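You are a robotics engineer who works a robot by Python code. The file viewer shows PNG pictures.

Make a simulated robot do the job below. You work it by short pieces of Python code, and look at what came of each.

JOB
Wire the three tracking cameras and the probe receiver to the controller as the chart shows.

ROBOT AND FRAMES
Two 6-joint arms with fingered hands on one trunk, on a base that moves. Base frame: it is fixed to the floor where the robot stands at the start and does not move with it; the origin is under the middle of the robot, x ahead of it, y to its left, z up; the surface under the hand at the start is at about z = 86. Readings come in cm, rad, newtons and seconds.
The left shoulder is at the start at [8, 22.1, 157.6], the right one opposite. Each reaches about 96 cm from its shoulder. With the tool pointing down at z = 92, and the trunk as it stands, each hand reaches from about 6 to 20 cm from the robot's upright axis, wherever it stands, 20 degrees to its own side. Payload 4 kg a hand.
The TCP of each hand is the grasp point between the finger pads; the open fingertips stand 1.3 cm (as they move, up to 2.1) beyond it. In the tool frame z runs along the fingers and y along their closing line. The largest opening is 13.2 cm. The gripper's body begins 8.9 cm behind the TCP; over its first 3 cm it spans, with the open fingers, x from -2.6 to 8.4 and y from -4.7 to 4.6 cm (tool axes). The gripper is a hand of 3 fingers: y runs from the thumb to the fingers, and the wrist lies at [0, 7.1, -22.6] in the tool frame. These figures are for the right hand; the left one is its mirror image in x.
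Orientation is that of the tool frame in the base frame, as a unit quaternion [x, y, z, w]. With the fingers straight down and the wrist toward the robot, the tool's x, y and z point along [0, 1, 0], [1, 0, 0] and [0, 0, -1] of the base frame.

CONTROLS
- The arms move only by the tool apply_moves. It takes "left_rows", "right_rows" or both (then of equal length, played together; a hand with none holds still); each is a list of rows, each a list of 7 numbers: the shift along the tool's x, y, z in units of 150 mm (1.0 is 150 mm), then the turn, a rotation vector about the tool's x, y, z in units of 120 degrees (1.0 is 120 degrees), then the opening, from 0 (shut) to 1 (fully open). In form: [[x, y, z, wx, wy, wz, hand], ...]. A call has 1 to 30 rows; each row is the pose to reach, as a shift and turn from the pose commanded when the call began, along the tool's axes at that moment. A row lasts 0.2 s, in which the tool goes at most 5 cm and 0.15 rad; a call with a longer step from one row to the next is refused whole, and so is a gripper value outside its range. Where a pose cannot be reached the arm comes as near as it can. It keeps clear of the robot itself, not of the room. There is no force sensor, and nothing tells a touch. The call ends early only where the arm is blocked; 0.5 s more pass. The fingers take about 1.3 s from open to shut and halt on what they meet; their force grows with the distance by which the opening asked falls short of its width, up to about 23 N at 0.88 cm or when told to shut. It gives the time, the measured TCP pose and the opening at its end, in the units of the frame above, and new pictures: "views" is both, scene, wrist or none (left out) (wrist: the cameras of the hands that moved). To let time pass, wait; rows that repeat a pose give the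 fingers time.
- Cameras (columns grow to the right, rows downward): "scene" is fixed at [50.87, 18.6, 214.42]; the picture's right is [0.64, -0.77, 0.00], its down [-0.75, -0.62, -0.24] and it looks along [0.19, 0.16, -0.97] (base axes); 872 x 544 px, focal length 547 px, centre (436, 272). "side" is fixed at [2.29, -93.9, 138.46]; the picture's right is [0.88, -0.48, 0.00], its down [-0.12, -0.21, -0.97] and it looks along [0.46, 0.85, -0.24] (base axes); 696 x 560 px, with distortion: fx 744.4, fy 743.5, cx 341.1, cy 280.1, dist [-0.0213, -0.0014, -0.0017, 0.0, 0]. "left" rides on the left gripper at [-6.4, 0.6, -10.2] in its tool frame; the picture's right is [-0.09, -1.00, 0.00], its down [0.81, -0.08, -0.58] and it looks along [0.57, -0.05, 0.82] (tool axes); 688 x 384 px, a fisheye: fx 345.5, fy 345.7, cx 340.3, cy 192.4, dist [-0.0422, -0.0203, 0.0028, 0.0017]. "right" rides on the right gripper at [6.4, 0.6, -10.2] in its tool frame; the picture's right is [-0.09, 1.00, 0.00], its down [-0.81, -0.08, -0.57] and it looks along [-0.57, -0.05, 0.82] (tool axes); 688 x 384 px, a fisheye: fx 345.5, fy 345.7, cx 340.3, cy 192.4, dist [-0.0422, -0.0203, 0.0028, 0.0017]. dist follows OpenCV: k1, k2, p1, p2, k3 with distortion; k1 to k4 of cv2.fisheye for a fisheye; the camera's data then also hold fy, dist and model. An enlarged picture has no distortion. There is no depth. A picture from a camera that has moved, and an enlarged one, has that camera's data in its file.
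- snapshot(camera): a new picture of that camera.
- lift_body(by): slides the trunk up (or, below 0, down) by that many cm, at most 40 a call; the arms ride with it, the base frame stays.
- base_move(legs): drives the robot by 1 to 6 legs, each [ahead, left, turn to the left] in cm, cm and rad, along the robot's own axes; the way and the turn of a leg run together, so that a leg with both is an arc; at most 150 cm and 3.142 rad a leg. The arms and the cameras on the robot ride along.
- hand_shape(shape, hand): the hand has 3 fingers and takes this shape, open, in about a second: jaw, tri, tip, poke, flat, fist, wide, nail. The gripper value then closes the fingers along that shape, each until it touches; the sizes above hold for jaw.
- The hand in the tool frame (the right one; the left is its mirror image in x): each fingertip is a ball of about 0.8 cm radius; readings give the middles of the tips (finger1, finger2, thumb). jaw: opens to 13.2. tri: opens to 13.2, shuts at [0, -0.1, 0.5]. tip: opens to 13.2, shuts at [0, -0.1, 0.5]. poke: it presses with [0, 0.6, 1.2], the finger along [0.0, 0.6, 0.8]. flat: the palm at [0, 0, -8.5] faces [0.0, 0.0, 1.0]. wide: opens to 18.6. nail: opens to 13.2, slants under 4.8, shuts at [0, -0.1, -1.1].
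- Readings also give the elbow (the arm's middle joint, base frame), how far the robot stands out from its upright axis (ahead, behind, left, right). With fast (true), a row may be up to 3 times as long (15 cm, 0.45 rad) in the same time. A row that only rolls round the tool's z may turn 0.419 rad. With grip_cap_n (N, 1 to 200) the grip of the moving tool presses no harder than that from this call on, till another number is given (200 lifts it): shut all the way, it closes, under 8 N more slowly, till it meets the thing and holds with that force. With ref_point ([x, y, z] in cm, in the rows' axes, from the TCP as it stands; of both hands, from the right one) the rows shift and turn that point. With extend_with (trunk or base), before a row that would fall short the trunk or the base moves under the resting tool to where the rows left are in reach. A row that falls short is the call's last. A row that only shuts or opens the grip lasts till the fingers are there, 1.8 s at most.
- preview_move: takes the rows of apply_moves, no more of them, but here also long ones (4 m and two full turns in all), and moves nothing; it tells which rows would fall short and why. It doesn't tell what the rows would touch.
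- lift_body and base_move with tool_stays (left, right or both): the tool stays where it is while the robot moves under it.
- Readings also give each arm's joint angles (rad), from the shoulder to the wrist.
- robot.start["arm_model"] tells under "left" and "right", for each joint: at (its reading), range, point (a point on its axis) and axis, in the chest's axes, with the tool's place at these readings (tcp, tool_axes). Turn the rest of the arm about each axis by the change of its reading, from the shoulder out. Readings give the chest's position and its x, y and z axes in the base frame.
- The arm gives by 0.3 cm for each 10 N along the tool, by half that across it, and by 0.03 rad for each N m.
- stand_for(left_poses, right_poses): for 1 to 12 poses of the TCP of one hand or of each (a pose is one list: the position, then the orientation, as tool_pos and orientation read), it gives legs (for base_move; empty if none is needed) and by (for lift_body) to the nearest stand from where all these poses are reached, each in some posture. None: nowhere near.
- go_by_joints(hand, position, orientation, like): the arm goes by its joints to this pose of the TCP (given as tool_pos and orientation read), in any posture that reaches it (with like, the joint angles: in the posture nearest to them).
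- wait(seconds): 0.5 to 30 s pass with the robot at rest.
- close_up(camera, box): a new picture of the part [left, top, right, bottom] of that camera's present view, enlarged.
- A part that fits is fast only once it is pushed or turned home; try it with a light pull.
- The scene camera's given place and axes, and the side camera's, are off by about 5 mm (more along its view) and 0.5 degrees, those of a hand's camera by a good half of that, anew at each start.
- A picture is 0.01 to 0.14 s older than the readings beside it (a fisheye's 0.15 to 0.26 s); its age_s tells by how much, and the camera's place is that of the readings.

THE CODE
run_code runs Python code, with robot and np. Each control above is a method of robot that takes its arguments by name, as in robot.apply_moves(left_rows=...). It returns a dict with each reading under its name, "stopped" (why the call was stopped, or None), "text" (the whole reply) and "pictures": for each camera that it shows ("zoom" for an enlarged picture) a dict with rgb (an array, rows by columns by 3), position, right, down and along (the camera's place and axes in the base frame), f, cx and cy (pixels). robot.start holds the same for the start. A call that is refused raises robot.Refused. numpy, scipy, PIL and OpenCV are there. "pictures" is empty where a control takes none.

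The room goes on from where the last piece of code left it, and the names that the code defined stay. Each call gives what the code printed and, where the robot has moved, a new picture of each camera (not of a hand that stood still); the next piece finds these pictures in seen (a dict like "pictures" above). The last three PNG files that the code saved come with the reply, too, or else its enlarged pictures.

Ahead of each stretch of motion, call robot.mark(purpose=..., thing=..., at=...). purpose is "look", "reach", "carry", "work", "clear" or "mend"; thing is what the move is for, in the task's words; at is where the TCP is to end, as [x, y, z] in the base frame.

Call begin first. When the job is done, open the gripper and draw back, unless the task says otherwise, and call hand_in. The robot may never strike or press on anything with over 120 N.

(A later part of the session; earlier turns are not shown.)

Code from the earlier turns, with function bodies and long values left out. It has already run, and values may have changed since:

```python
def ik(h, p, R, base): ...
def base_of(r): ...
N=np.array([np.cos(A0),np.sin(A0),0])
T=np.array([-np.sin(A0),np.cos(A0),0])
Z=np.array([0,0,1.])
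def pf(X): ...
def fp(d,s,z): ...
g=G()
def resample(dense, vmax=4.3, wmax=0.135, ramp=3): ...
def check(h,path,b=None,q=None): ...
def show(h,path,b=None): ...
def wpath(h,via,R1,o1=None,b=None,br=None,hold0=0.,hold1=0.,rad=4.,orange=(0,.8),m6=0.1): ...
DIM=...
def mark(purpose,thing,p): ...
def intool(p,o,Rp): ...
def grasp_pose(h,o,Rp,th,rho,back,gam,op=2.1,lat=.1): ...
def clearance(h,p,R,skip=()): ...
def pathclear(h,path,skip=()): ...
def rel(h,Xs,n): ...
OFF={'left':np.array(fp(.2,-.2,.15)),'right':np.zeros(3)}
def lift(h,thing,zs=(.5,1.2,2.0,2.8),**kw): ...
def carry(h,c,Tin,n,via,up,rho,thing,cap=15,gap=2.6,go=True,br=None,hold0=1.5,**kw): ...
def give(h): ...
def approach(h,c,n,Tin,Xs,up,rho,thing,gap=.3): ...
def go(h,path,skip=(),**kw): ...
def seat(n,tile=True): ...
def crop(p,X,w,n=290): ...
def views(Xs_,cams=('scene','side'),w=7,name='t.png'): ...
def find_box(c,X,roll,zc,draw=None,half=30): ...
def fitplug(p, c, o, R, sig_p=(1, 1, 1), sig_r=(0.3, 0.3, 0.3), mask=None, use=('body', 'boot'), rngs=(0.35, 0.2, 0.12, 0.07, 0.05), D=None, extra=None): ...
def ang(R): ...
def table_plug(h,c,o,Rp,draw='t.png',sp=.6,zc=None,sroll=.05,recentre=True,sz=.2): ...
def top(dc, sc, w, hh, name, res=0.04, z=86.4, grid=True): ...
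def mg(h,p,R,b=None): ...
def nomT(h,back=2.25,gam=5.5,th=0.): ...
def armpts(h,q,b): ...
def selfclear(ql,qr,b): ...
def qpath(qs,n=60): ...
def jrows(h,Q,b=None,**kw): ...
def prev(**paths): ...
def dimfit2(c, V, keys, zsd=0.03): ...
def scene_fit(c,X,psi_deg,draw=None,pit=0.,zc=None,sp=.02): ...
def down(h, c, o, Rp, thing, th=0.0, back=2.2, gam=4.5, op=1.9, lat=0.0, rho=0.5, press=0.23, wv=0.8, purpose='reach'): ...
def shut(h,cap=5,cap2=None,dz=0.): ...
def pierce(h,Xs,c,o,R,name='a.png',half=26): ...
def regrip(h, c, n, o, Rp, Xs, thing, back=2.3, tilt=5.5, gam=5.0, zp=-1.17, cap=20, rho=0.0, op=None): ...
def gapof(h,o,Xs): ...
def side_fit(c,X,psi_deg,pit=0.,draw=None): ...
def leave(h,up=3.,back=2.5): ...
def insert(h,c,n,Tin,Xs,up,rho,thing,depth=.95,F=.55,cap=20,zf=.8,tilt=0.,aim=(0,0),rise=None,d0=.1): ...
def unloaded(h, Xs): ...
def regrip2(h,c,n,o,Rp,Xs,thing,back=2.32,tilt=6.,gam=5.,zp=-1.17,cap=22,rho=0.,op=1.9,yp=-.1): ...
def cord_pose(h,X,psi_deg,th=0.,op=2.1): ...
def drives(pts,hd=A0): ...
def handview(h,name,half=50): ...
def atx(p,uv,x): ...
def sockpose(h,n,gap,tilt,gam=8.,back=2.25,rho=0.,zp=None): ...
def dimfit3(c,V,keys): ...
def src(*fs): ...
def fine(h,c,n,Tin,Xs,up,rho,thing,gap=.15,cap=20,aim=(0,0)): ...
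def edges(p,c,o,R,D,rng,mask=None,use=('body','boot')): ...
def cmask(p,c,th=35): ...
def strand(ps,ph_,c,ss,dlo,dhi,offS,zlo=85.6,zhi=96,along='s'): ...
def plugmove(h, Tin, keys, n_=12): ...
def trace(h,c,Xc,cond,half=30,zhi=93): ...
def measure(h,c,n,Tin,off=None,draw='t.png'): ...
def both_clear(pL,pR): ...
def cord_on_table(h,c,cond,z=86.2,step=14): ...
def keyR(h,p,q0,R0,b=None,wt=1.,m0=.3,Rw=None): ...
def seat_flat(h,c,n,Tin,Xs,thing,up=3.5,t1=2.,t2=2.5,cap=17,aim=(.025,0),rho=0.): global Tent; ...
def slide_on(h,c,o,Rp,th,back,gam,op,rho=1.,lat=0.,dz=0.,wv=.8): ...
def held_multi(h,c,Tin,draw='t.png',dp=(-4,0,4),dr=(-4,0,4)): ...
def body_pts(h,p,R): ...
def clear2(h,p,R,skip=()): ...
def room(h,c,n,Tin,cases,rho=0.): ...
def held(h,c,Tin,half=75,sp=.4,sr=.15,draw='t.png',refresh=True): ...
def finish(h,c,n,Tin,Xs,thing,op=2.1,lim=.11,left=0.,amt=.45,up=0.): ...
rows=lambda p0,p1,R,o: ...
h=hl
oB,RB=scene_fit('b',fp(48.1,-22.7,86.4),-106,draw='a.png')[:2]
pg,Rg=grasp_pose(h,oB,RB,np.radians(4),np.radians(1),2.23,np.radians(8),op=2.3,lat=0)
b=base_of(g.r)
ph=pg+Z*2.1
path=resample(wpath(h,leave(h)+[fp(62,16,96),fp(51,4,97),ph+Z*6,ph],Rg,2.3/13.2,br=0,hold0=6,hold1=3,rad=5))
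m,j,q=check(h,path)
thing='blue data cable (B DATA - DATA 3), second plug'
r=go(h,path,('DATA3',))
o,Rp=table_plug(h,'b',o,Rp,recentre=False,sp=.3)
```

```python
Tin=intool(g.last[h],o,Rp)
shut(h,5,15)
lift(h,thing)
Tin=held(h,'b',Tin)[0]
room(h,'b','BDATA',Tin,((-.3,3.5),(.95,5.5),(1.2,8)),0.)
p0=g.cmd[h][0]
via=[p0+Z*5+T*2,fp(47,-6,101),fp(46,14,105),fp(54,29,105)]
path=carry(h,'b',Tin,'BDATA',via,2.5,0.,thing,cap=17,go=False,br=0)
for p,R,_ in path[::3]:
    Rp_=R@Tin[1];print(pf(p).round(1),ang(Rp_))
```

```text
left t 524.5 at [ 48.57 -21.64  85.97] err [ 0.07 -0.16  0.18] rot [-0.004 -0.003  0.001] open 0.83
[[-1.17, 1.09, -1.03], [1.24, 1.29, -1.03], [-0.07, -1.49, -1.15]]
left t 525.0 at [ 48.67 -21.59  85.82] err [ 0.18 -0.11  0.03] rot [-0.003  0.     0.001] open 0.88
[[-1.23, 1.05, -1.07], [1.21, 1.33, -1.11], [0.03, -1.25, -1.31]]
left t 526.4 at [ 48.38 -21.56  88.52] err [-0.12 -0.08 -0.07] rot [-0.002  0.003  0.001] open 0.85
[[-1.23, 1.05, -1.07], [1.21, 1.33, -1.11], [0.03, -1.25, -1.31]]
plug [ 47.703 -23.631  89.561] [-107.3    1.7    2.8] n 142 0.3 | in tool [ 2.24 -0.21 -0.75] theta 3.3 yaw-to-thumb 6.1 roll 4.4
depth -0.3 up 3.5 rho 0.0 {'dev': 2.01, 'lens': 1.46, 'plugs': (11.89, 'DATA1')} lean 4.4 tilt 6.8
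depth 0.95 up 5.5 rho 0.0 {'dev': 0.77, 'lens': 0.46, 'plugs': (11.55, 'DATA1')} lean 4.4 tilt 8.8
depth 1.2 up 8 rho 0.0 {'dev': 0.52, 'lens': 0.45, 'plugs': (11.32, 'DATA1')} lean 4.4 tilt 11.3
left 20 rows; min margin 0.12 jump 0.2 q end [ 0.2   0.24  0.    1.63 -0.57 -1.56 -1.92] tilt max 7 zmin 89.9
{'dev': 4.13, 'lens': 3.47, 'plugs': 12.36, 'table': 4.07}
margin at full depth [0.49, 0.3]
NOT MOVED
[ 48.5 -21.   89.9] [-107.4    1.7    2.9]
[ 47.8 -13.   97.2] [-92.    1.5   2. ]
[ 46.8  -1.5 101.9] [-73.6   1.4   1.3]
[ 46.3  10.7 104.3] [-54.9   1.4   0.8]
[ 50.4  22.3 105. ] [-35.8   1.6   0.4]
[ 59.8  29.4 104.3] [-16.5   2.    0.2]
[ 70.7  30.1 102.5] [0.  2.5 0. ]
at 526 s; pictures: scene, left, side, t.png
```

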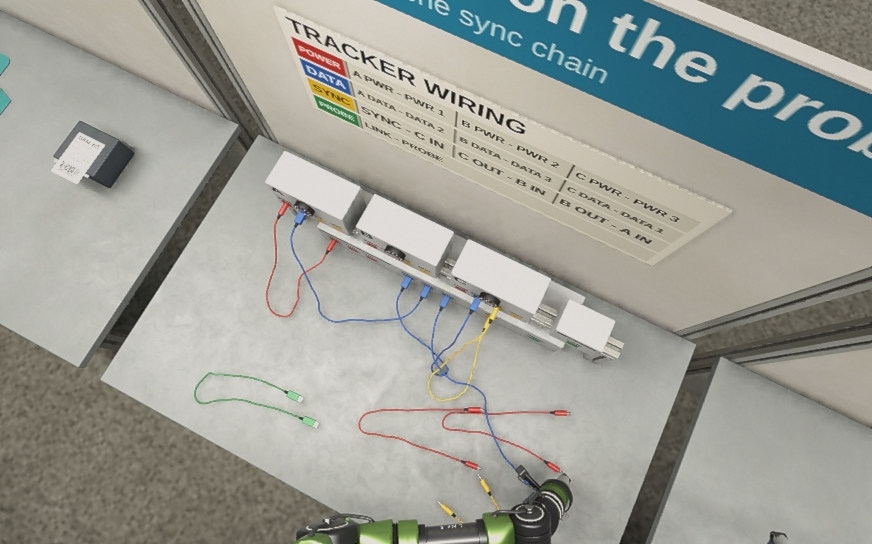

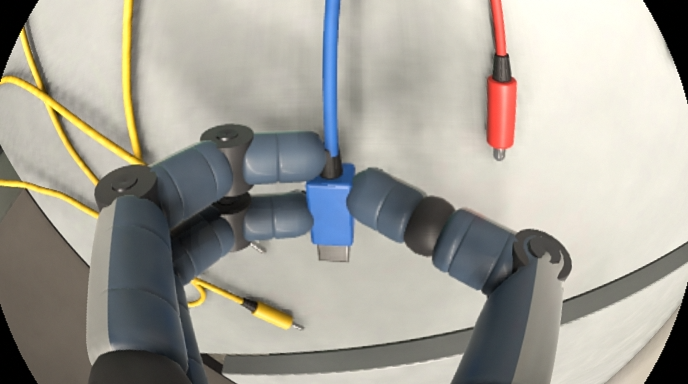

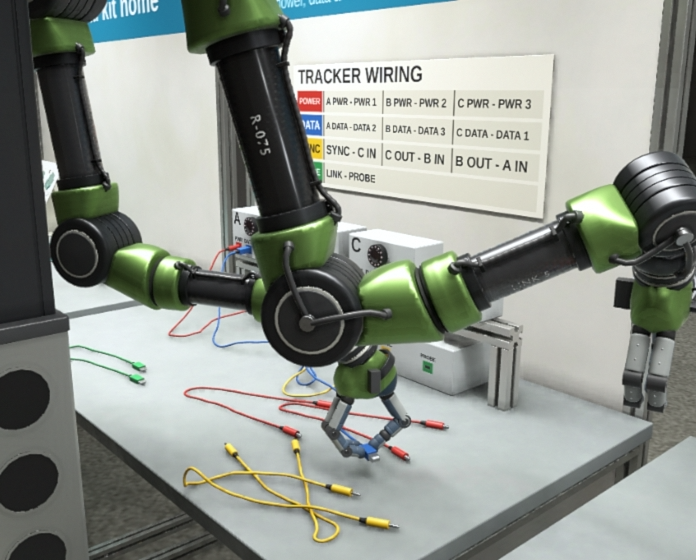

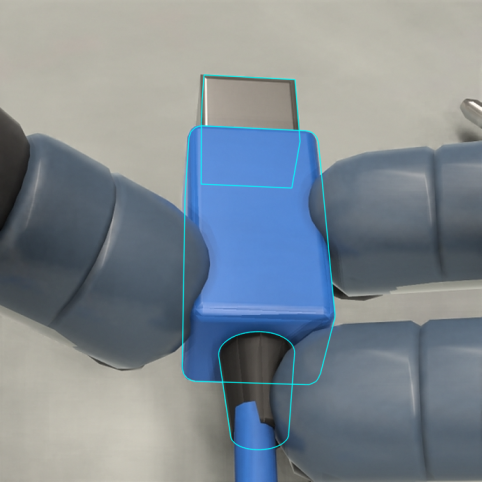

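```python
carry(h,'b',Tin,'BDATA',via,2.5,0.,thing,cap=17,br=0)
Tin,Xs,o,R=measure(h,'b','BDATA',Tin,OFF[h])
```

```text
left 20 rows; min margin 0.12 jump 0.2 q end [ 0.2   0.24  0.    1.63 -0.57 -1.56 -1.92] tilt max 7 zmin 89.9
{'dev': 4.13, 'lens': 3.47, 'plugs': 12.36, 'table': 4.07}
margin at full depth [0.49, 0.3]
left t 531.0 at [ 71.97  30.05 101.86] err [-0.06 -0.07 -0.09] rot [0. 0. 0.] open 0.85
[[-1.21, 1.01, -1.07], [1.21, 1.33, -1.11], [0.03, -1.25, -1.31]]
plug [ 74.213  30.251 102.803] [0.4 5.4 2.9] n 142 0.4 | in tool [ 2.3  -0.25 -0.76] theta 0.5 yaw-to-thumb 6.3 roll 7.3
socket BDATA [ 78.138  30.327 102.997] off [ 0.238 -0.023  0.167] rot [ 0.001 -0.002 -0.001] bias 0.008 [('BDATA', 56), ('BPWR', 48), ('BIN', 45), ('AOUT', 36)] med 0.21 [0.012 0.003 0.008]
socket - tip (ahead,left,up) [2.616 0.067 0.071]
at 532 s; pictures: scene, left, side, t.png
```

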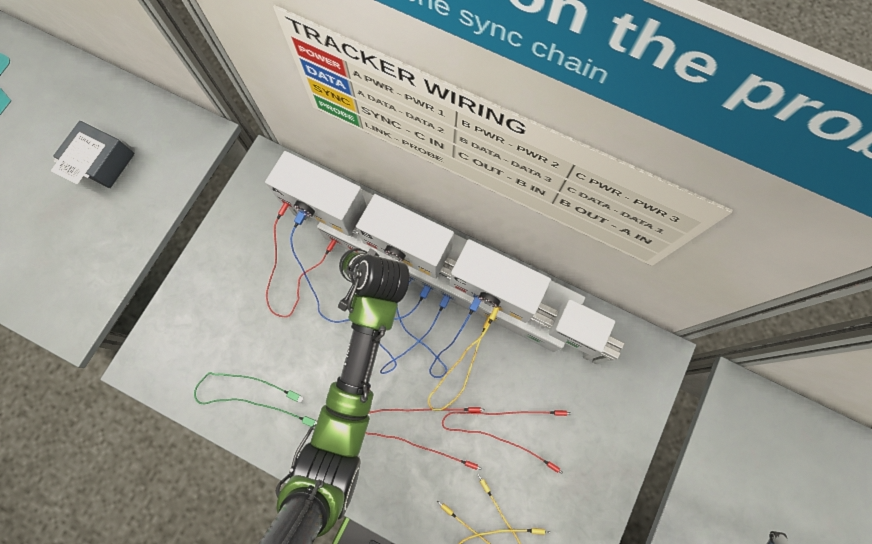

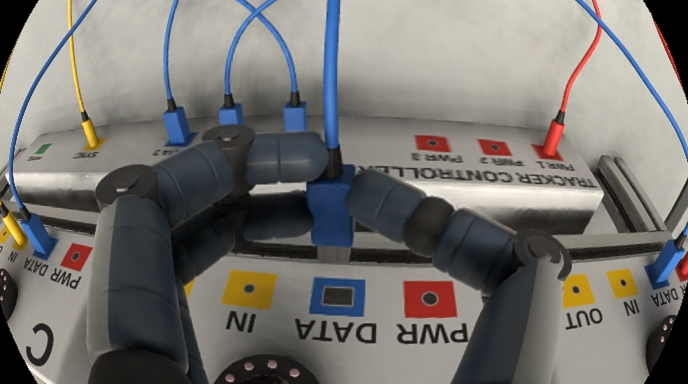

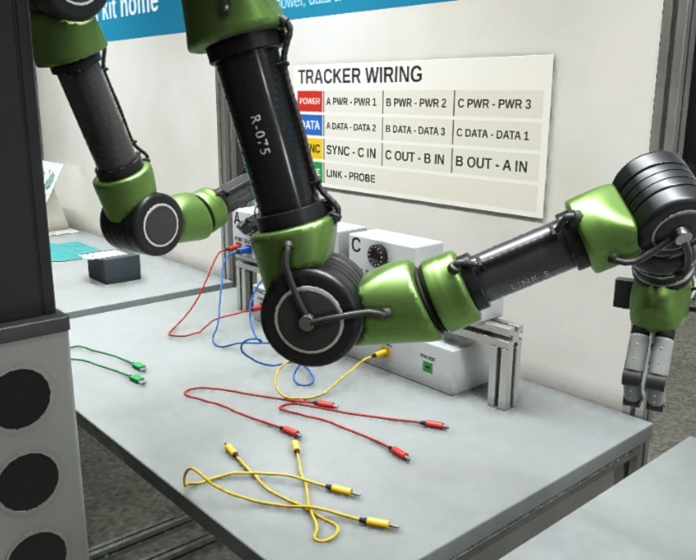

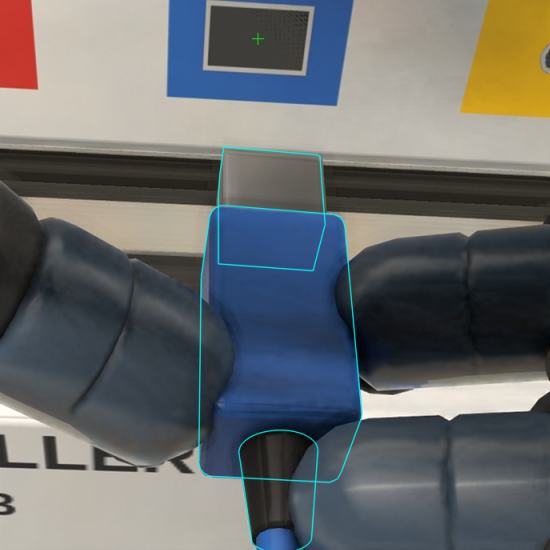

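```python
room(h,'b','BDATA',Tin,((-.2,4),(.5,6),(.95,7.5),(.95,8.5),(1.2,10),(1.2,11.5)),0.)
```

```text
depth -0.2 up 4 rho 0.0 {'dev': 1.87, 'lens': 1.22, 'plugs': (12.03, 'DATA1')} lean 7.3 tilt 4.4
depth 0.5 up 6 rho 0.0 {'dev': 1.28, 'lens': 0.7, 'plugs': (11.76, 'DATA1')} lean 7.3 tilt 6.4
depth 0.95 up 7.5 rho 0.0 {'dev': 0.84, 'lens': 0.4, 'plugs': (11.59, 'DATA1')} lean 7.3 tilt 7.9
depth 0.95 up 8.5 rho 0.0 {'dev': 0.84, 'lens': 0.48, 'plugs': (11.5, 'DATA1')} lean 7.3 tilt 8.9
depth 1.2 up 10 rho 0.0 {'dev': 0.59, 'lens': 0.37, 'plugs': (11.36, 'DATA1')} lean 7.3 tilt 10.4
depth 1.2 up 11.5 rho 0.0 {'dev': 0.6, 'lens': 0.5, 'plugs': (11.23, 'DATA1')} lean 7.3 tilt 11.9
at 532 s; pictures: none, as the robot has not moved
```

```python
Tin,Xs,o,R=approach(h,'b','BDATA',Tin,Xs,4.,0.,thing,gap=.22)
pierce(h,Xs,'b',o,R)
```

```text
left t 532.9 at [ 74.3   30.12 101.84] err [-0.12 -0.03 -0.27] rot [0.003 0.    0.004] open 0.85
plug [ 76.527  30.275 102.992] [ 0.1  2.6 -0.2] n 140 0.18 | in tool [ 2.27 -0.25 -0.78] theta 1.8 yaw-to-thumb 6.2 roll 7.1
socket BDATA [ 78.211  30.224 103.078] off [ 0.311 -0.126  0.248] rot [ 0.    -0.002 -0.   ] bias 0.009 [('BDATA', 45), ('BPWR', 23), ('BIN', 15), ('AOUT', 56)] med 0.15 [0.012 0.002 0.01 ]
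socket - tip (ahead,left,up) [ 0.372 -0.053  0.026]
at 533 s; pictures: scene, left, side, t.png, a.png
```

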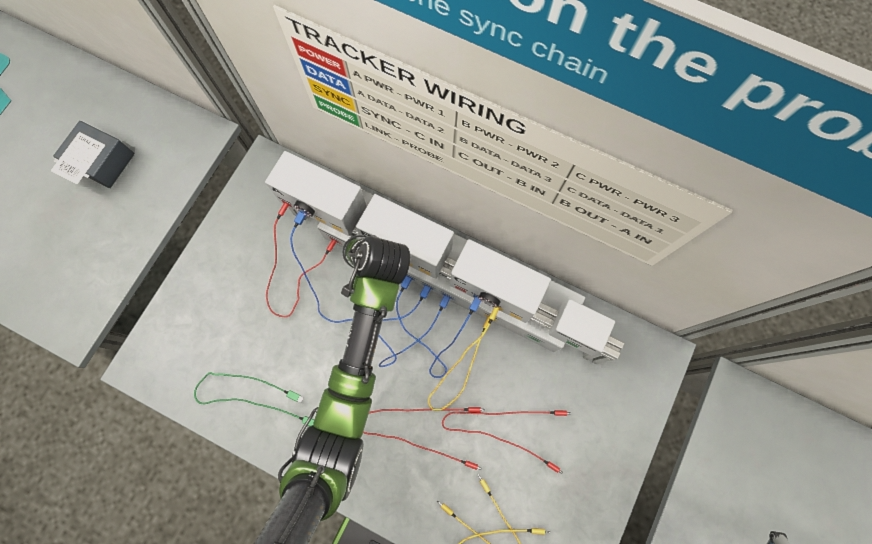

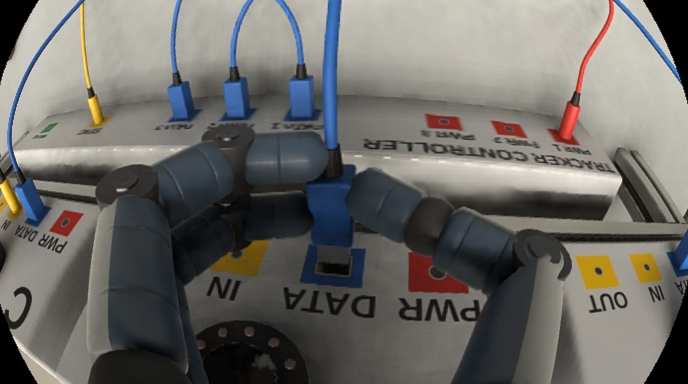

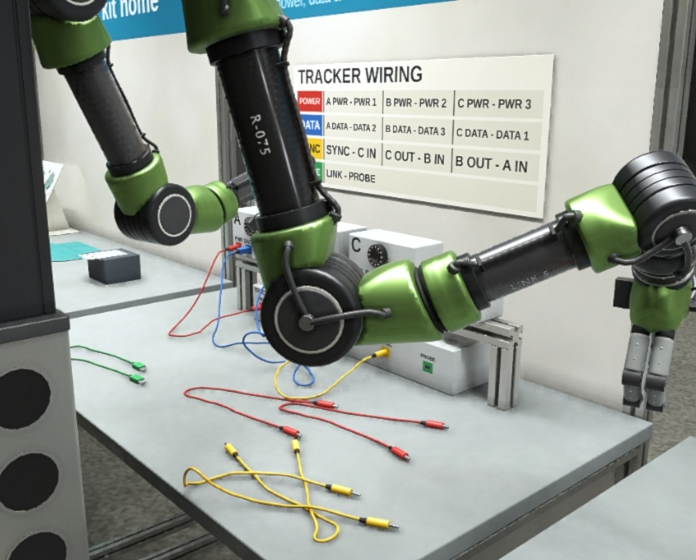

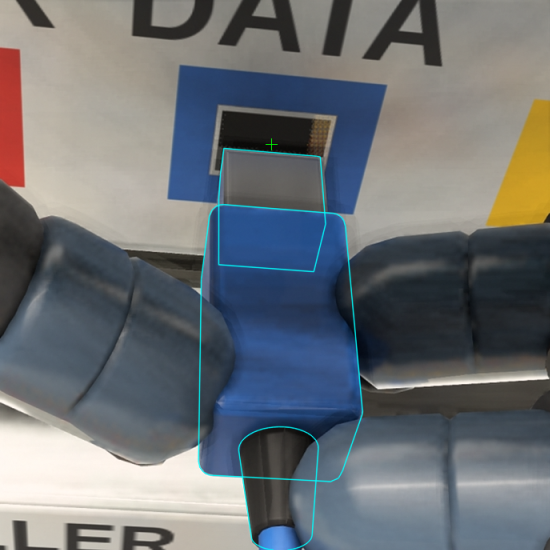

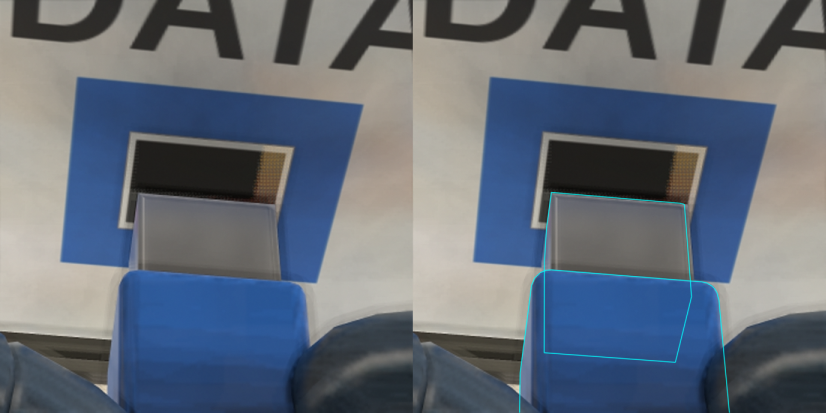

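```python
Tin,Xs,o,R=seat_flat(h,'b','BDATA',Tin,Xs,thing,up=3.5,t1=2.5,t2=3.,cap=17,aim=(.02,0),rho=0.)
```

```text
left t 534.7 at [ 75.56  30.22 102.2 ] err [-0.53  0.1  -0.16] rot [-0.003  0.007  0.002] open 0.85
[[-1.19, 0.96, -1.14], [1.16, 1.31, -0.99], [0.03, -1.25, -1.31]]
socket BDATA [ 78.119  30.145 103.082] off [ 0.219 -0.205  0.252] rot [-0.001 -0.003 -0.001] bias 0.009 [('BDATA', 25), ('AOUT', 56)] med 0.16 [0.023 0.003 0.019]
plug [ 77.616  30.191 103.082] [-1.5  1.5  0.1] 86 0.25 in tool [ 2.21 -0.21 -0.58] socket-face [ 0.504 -0.046  0.   ]
gap on the axis 0.504
left t 536.2 at [ 76.17  30.22 102.15] err [-0.81  0.11 -0.39] rot [-0.005  0.013  0.005] open 0.85
[[-1.19, 0.96, -1.14], [1.16, 1.31, -0.99], [-0.01, -1.12, -1.41]]
socket BDATA [ 78.104  30.171 103.005] off [ 0.204 -0.179  0.175] rot [-0.    -0.001 -0.002] bias 0.009 [('BDATA', 14), ('AOUT', 56)] med 0.09 [0.027 0.005 0.021]
plug [ 78.101  30.188 103.013] [-0.8  1.1  1. ] 89 0.36 in tool [ 2.12 -0.21 -0.48] socket-face [ 0.003 -0.017 -0.008]
gap on the axis -0.007
{'dev': 0.3, 'lens': -0.08, 'plugs': 12.01, 'table': 16.16}
at 536 s; pictures: scene, left, side, t.png
```

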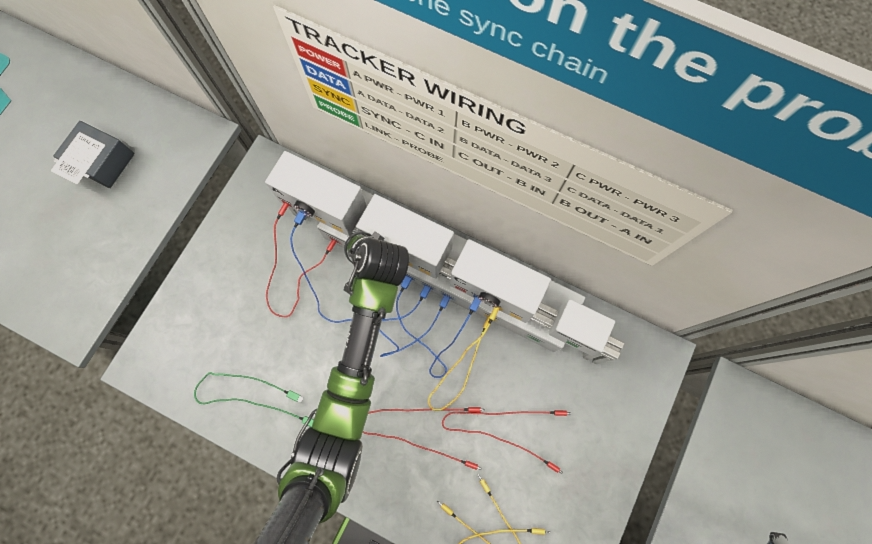

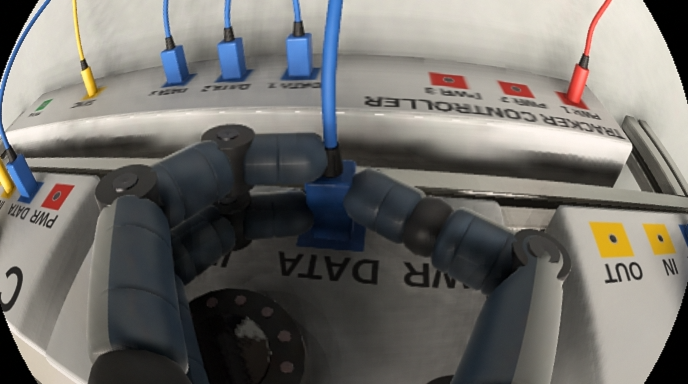

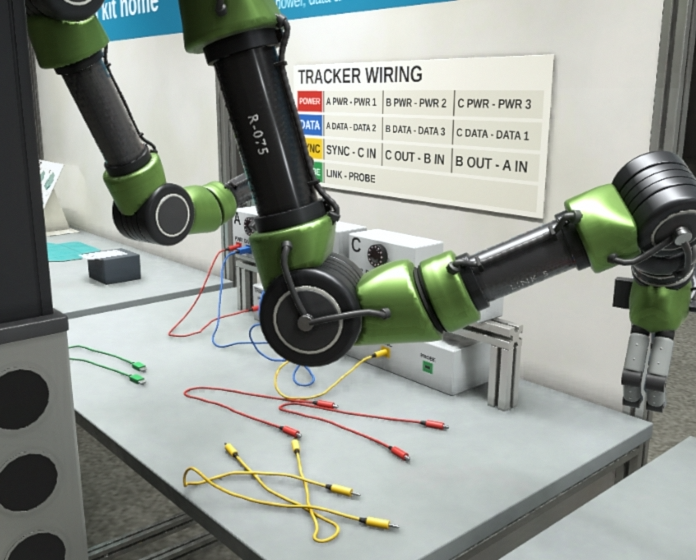

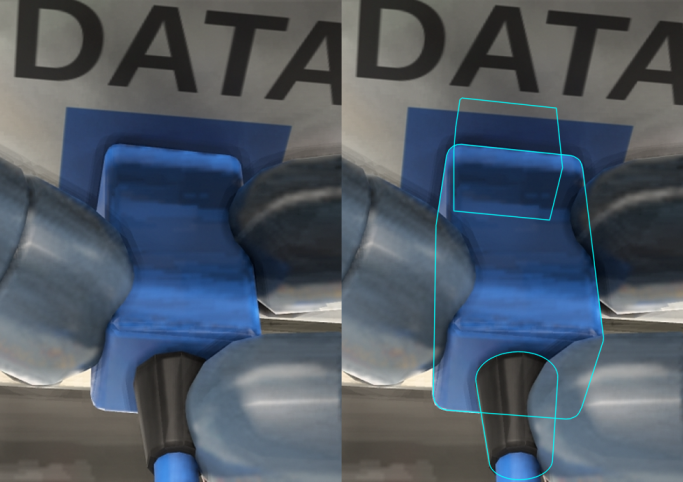

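```python
Tin,Xs,o,R=finish(h,'b','BDATA',Tin,Xs,thing,op=2.1,lim=.11,left=0.,amt=.45)
top(55,5,70,52,'top.png',res=0.06)
```

```text
left t 537.2 at [ 76.04  30.17 102.02] err [0.06 0.02 0.08] rot [0.    0.004 0.002] open 0.86
socket BDATA [ 78.14   30.233 103.012] off [ 0.24  -0.117  0.182] rot [ 0.     0.    -0.001] bias 0.009 [('BDATA', 26), ('AOUT', 56)] med 0.10 [0.024 0.004 0.018]
plug [ 78.1    30.249 102.994] [-0.2  3.8  1.3] 90 0.27 in tool [ 2.2  -0.23 -0.63] socket-face [ 0.04  -0.016  0.019]
gap on the axis 0.064
left t 538.5 at [ 76.04  30.25 101.84] err [ 0.05  0.12 -0.26] rot [-0.002  0.004 -0.   ] open 2.21
socket BDATA [ 78.08   30.253 102.998] off [ 0.18  -0.097  0.168] rot [-0.002 -0.002 -0.003] bias 0.008 [('BDATA', 35), ('BPWR', 13), ('AOUT', 56)] med 0.13 [0.016 0.002 0.012]
plug [ 78.043  30.263 102.978] [-0.3  3.1  0.7] 181 0.26 in tool [ 2.29 -0.21 -0.72] socket-face [ 0.037 -0.01   0.021]
gap on the axis 0.064
['PWR1', 'APWR', 'SYNC', 'CIN', 'DATA1', 'CDATA', 'DATA2', 'ADATA', 'DATA3', 'BDATA']
at 538 s; pictures: scene, left, side, t.png, top.png
```

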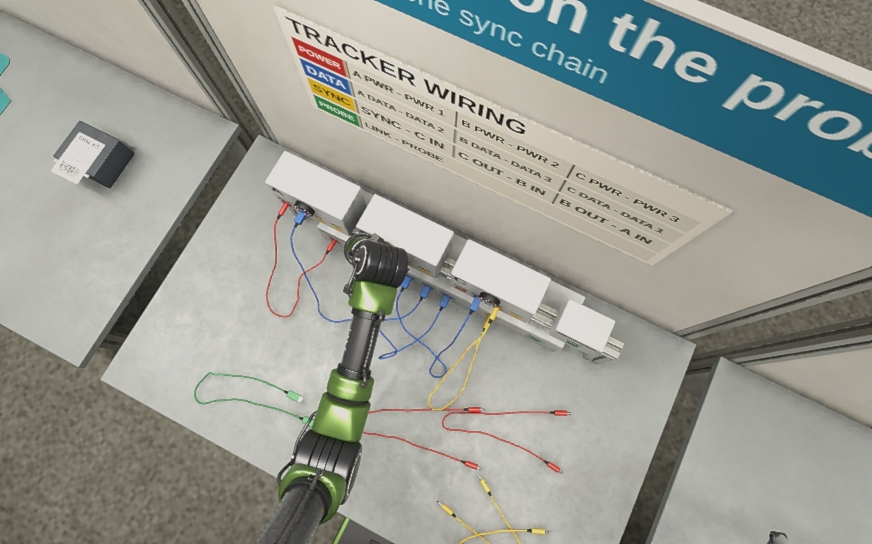

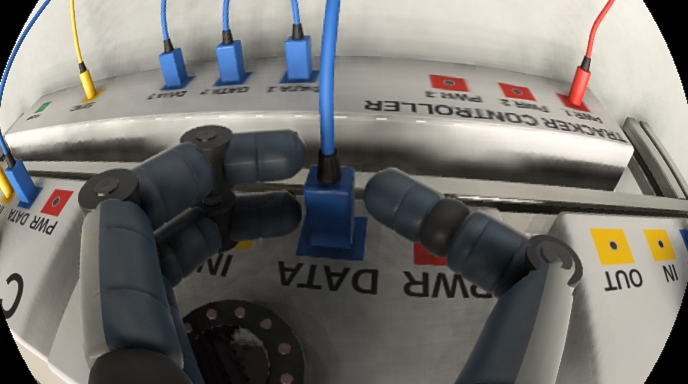

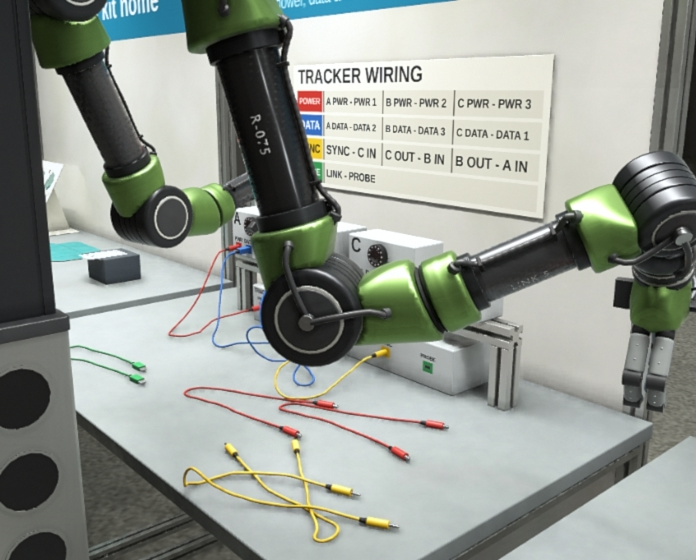

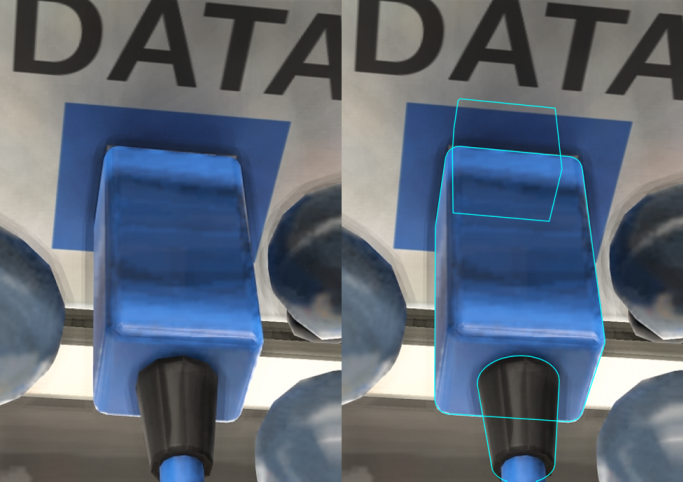

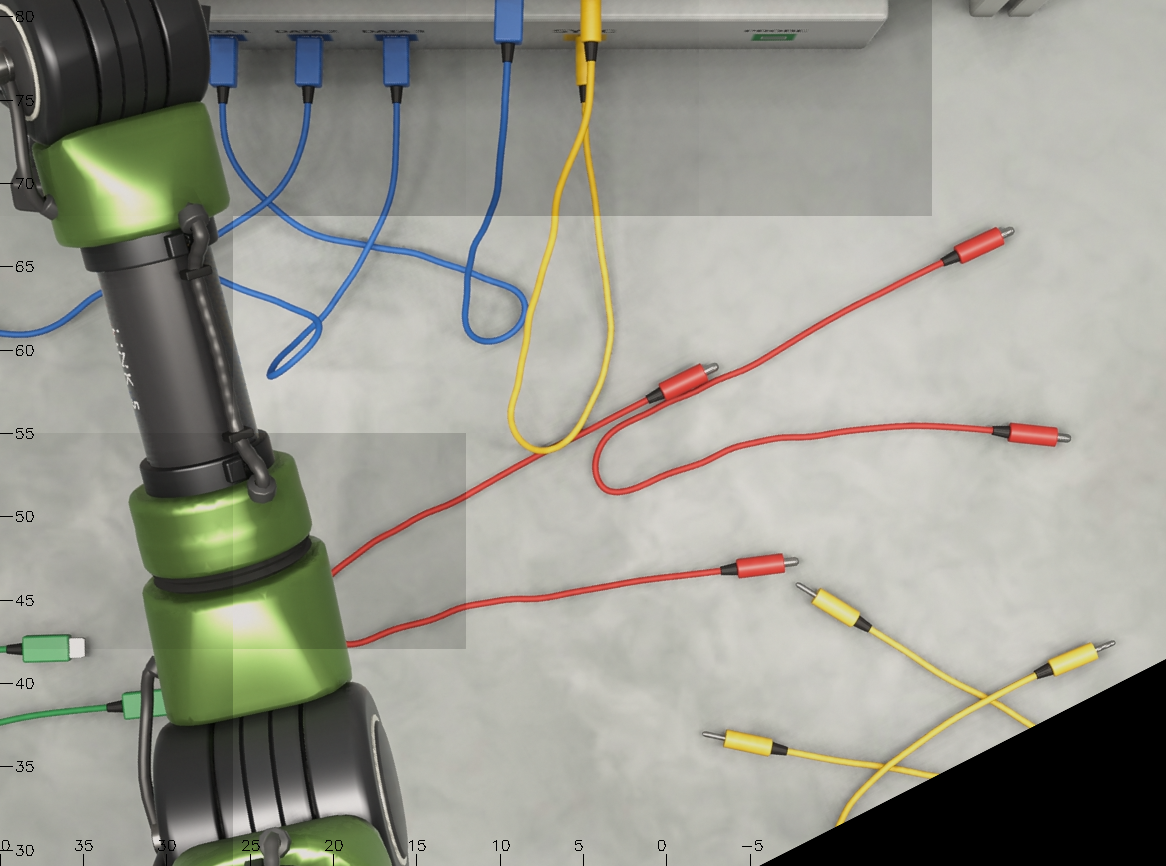

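```python
print(DIM)
oB,RB=scene_fit('r',fp(66.3,-18.8,86.4),-63,draw='a.png')[:2]
pg,Rg=grasp_pose(h,oB,RB,np.radians(-.5),np.radians(.5),2.0,np.radians(4.5),op=1.9,lat=0)
b=base_of(g.r)
print([(x[0].round(2),round(float(x[1]),2)) for x in ik(h,pg,Rg,b)])
ph=pg+Z*2.1
p0,R0=g.cmd[h]
path=resample(wpath(h,[p0+Z*1.3-N*.7,p0+Z*2.2-N*3,fp(62,28,105),fp(58,4,102),ph+Z*6,ph],Rg,1.9/13.2,br=0,hold0=6,hold1=3,rad=5))
show(h,path);print(pathclear(h,path,('BDATA',)))
m,j,q=check(h,path);print(m)
for p,R,_ in path[:6]: print(pf(p).round(2),clearance(h,p,R,('BDATA',)))
```

```text
{'r': {'L': 2.84, 'w': 0.595, 'h': 0.595, 'pl': 0.9, 'pw': 0.265, 'ph': 0.265, 'bl': 0.96, 'b0': 0.387, 'b1': 0.282, 'e': 0.1}, 'y': {'L': 2.845, 'w': 0.541, 'h': 0.541, 'pl': 1.335, 'pw': 0.165, 'ph': 0.175, 'bl': 0.96, 'b0': 0.387, 'b1': 0.282, 'e': 0.1}, 'b': {'L': np.float64(2.773211626982055), 'w': np.float64(0.7447281751726602), 'h': np.float64(0.6437486708335677), 'pl': np.float64(1.3144387822774901), 'pw': 0.555, 'ph': np.float64(0.38807146923521585), 'bl': 0.96, 'b0': 0.39, 'b1': 0.282, 'e': np.float64(0.14866377740513295), 'pc': np.float64(0.21805193568811845), 'pd': np.float64(0.18149620791295296), 'pdw': 0.0}, 'g': {'L': 2.79, 'w': 0.795, 'h': 0.478, 'pl': 0.93, 'pw': 0.61, 'ph': 0.19, 'bl': 0.98, 'b0': 0.39, 'b1': 0.29, 'e': 0.1}}
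scene plug [ 66.95 -19.96  86.57] [-65.   -0.3  -0. ] 162 0.53
[(array([-0.79,  0.44,  0.  ,  0.84, -0.72, -1.09, -1.72]), 0.48), (array([-0.79,  0.44,  0.  ,  0.84,  2.42,  1.09,  1.42]), 0.44)]
left 18 rows; min margin 0.36 jump 0.21 q end [-0.79  0.41  0.    0.95 -0.69 -1.15 -1.78] tilt max 13 zmin 87.9
{'dev': 1.14, 'lens': 0.49, 'plugs': 10.02, 'table': 2.18}
[0.51 0.46 0.44 0.44 0.44 0.42 0.41 0.39 0.37 0.36 0.37 0.41 0.46 0.53 0.6  0.73 0.66 0.59]
[ 75.15  30.13 103.22] {'dev': 1.14, 'lens': 0.49, 'plugs': 13.24, 'table': 17.39}
[ 72.58  30.03 104.28] {'dev': 3.71, 'lens': 2.59, 'plugs': 14.63, 'table': 18.45}
[ 68.42  29.25 104.59] {'dev': 7.92, 'lens': 6.73, 'plugs': 15.94, 'table': 18.76}
[ 64.39  28.03 104.79] {'dev': 11.78, 'lens': 10.87, 'plugs': 17.83, 'table': 18.97}
[ 61.7   24.89 104.59] {'dev': 13.99, 'lens': 12.79, 'plugs': 17.39, 'table': 18.78}
[ 60.8   20.78 104.1 ] {'dev': 14.41, 'lens': 13.21, 'plugs': 15.86, 'table': 18.29}
at 538 s; pictures: a.png
```

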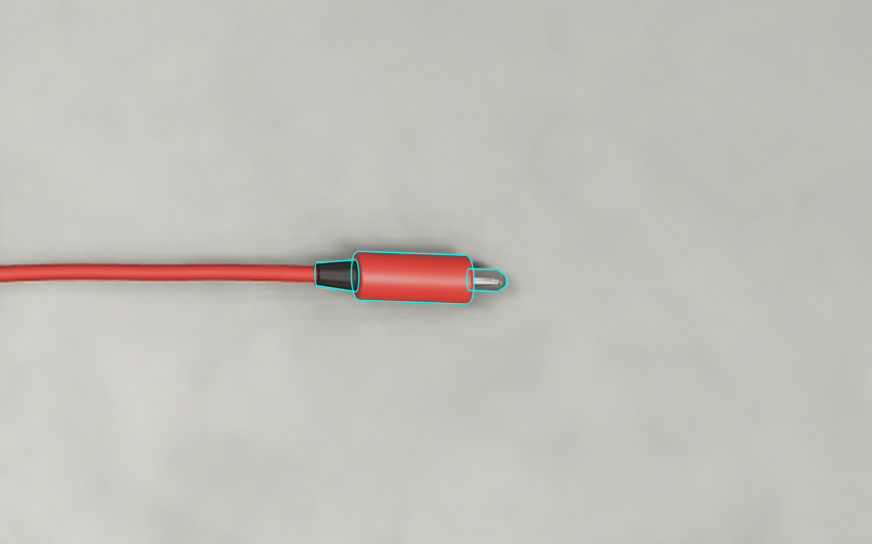

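```python
thing='red power cable (C PWR - PWR 3), first plug'
mark('reach',thing,ph)
r=go(h,path,('BDATA',));print(r['stopped'])
o,Rp=table_plug(h,'r',oB,RB)
```

```text
left 18 rows; min margin 0.36 jump 0.21 q end [-0.79  0.41  0.    0.95 -0.69 -1.15 -1.78] tilt max 13 zmin 87.9
{'dev': 1.14, 'lens': 0.49, 'plugs': 10.02, 'table': 2.18}
left t 542.7 at [ 66.   -18.24  87.68] err [-0.05 -0.08 -0.21] rot [-0.003  0.003 -0.002] open 1.94
None
table plug [ 67.02 -19.94  86.31] [-65.1   1.1  -0. ] 174 0.17 in tool [ 2.05 -0.39  1.36] tool-cmd [-0.09 -0.01 -0.2 ]
at 543 s; pictures: scene, left, side, t.png
```

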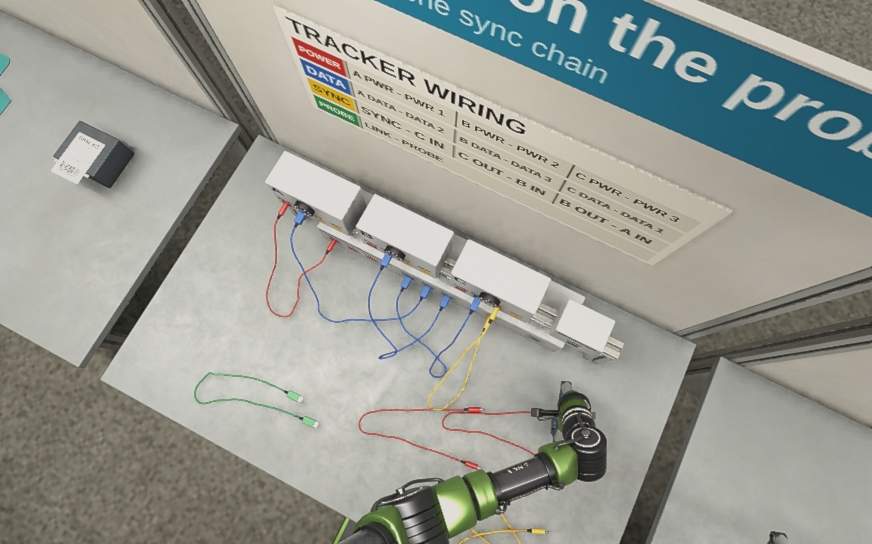

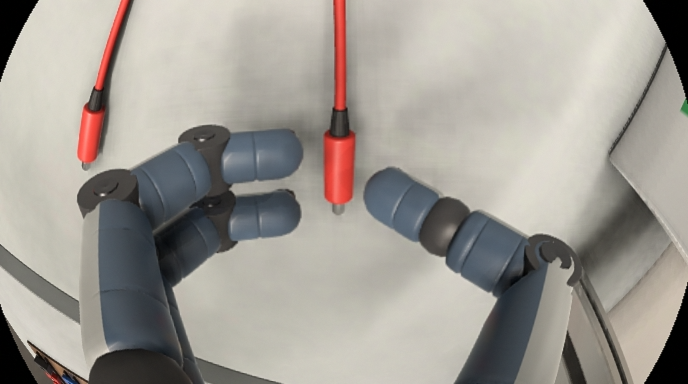

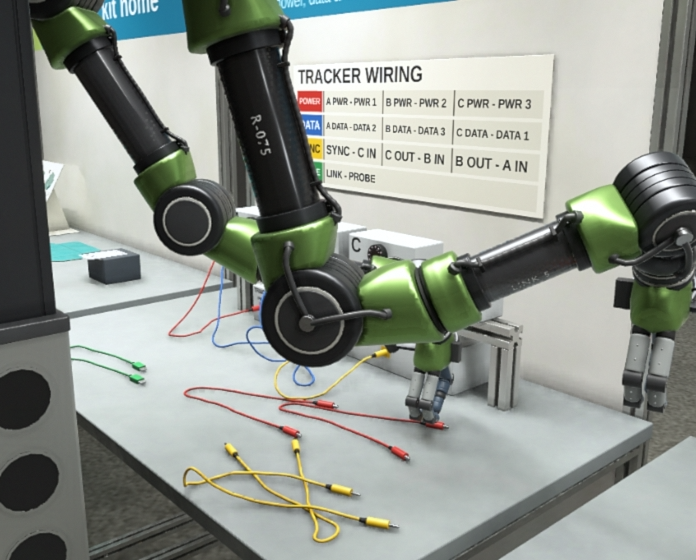

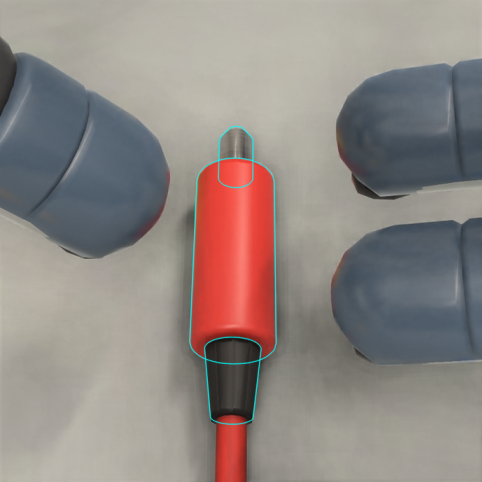

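```python
Tin=down(h,'r',o,Rp,thing,th=-.5,back=2.03,gam=4.5,op=1.9,lat=0,rho=.5,press=.08,wv=.7)
print(pf(g.cmd[h][0]))
o,Rp=table_plug(h,'r',o,Rp,recentre=False,sp=.3)
```

```text
contact by eye 85.69 by command 85.79
left t 544.0 at [ 66.13 -18.19  85.85] err [-0.04 -0.14  0.21] rot [-0.007  0.001 -0.   ] open 1.97
tips pushed up by [0.   0.   0.02] [[-1.14, 1.74, -0.97], [1.22, 1.8, -1.07], [0.01, -1.76, -1.19]]
[ 66.17  -18.056  85.644]
table plug [ 67.05 -19.86  86.58] [-65.    0.8  -0. ] 172 0.25 in tool [ 1.95 -0.23 -0.78] tool-cmd [-0.03 -0.06  0.16]
at 544 s; pictures: scene, left, side, t.png
```

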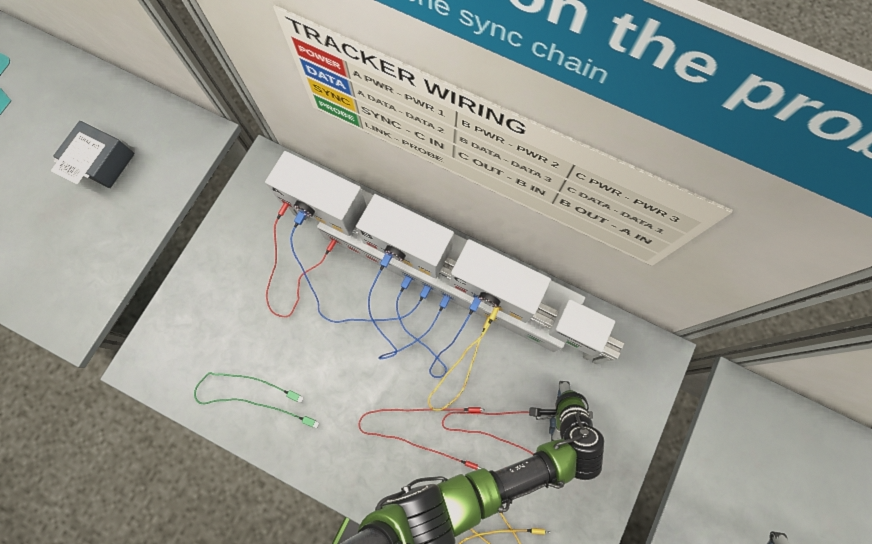

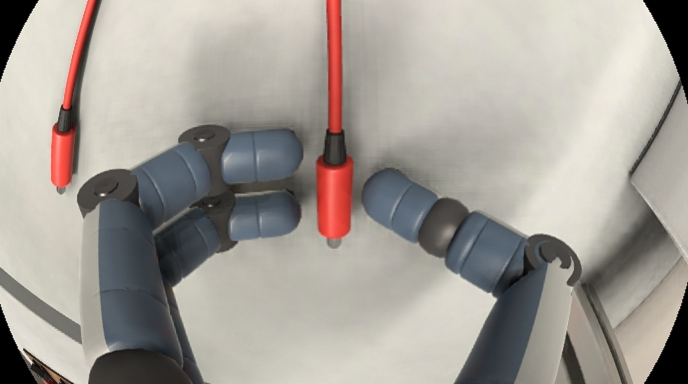

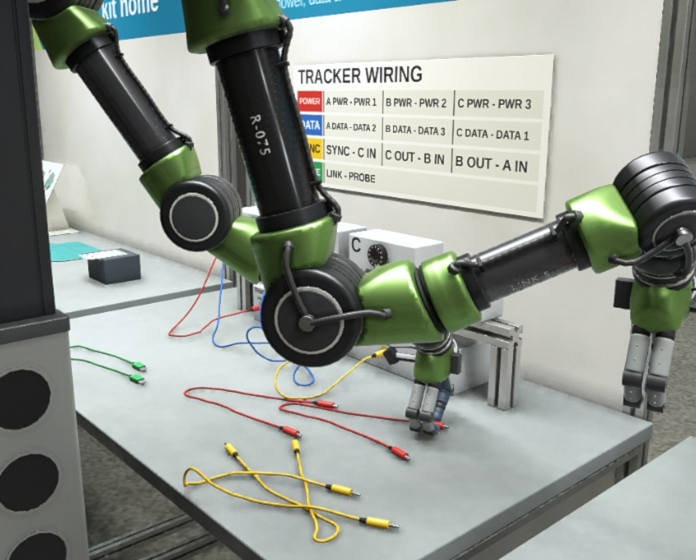

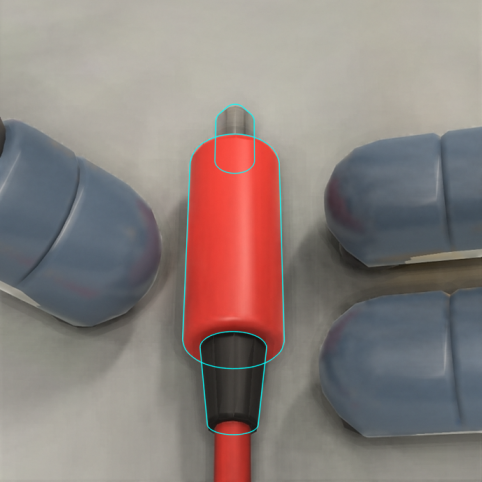

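```python
Tin=intool(g.last[h],o,Rp)
shut(h,5,14)
lift(h,thing)
Tin=held(h,'r',Tin)[0]
room(h,'r','PWR3',Tin,((-.3,3),(.6,5),(.9,6)),0.)
```

```text
left t 545.3 at [ 66.23 -18.22  85.66] err [ 0.06 -0.16  0.02] rot [-0.007  0.004 -0.   ] open 0.85
[[-1.13, 1.28, -1.15], [1.24, 1.16, -1.12], [-0.03, -1.23, -1.29]]
left t 545.9 at [ 66.14 -18.16  85.62] err [-0.03 -0.1  -0.02] rot [-0.005  0.002  0.001] open 0.81
[[-1.18, 1.1, -1.08], [1.18, 0.98, -1.11], [0.05, -1.16, -1.43]]
left t 547.2 at [ 66.05 -18.03  88.43] err [-0.12  0.02 -0.01] rot [-0.004  0.004  0.001] open 0.75
[[-1.18, 1.1, -1.08], [1.18, 0.98, -1.11], [0.0, -1.09, -1.31]]
plug [ 66.935 -19.905  89.205] [-64.7   0.6  -0.1] n 87 0.22 | in tool [ 1.95 -0.21 -0.85] theta -1.0 yaw-to-thumb 4.8 roll 0.4
depth -0.3 up 3 rho 0.0 {'dev': 0.22, 'lens': -0.93, 'plugs': (0.49, 'BDATA')} lean -0.0 tilt 2.0
depth 0.6 up 5 rho 0.0 {'dev': 0.07, 'lens': -1.1, 'plugs': (0.38, 'BDATA')} lean 0.0 tilt 4.0
depth 0.9 up 6 rho 0.0 {'dev': 0.05, 'lens': -1.04, 'plugs': (0.36, 'BDATA')} lean 0.0 tilt 5.0
at 547 s; pictures: scene, left, side, t.png
```

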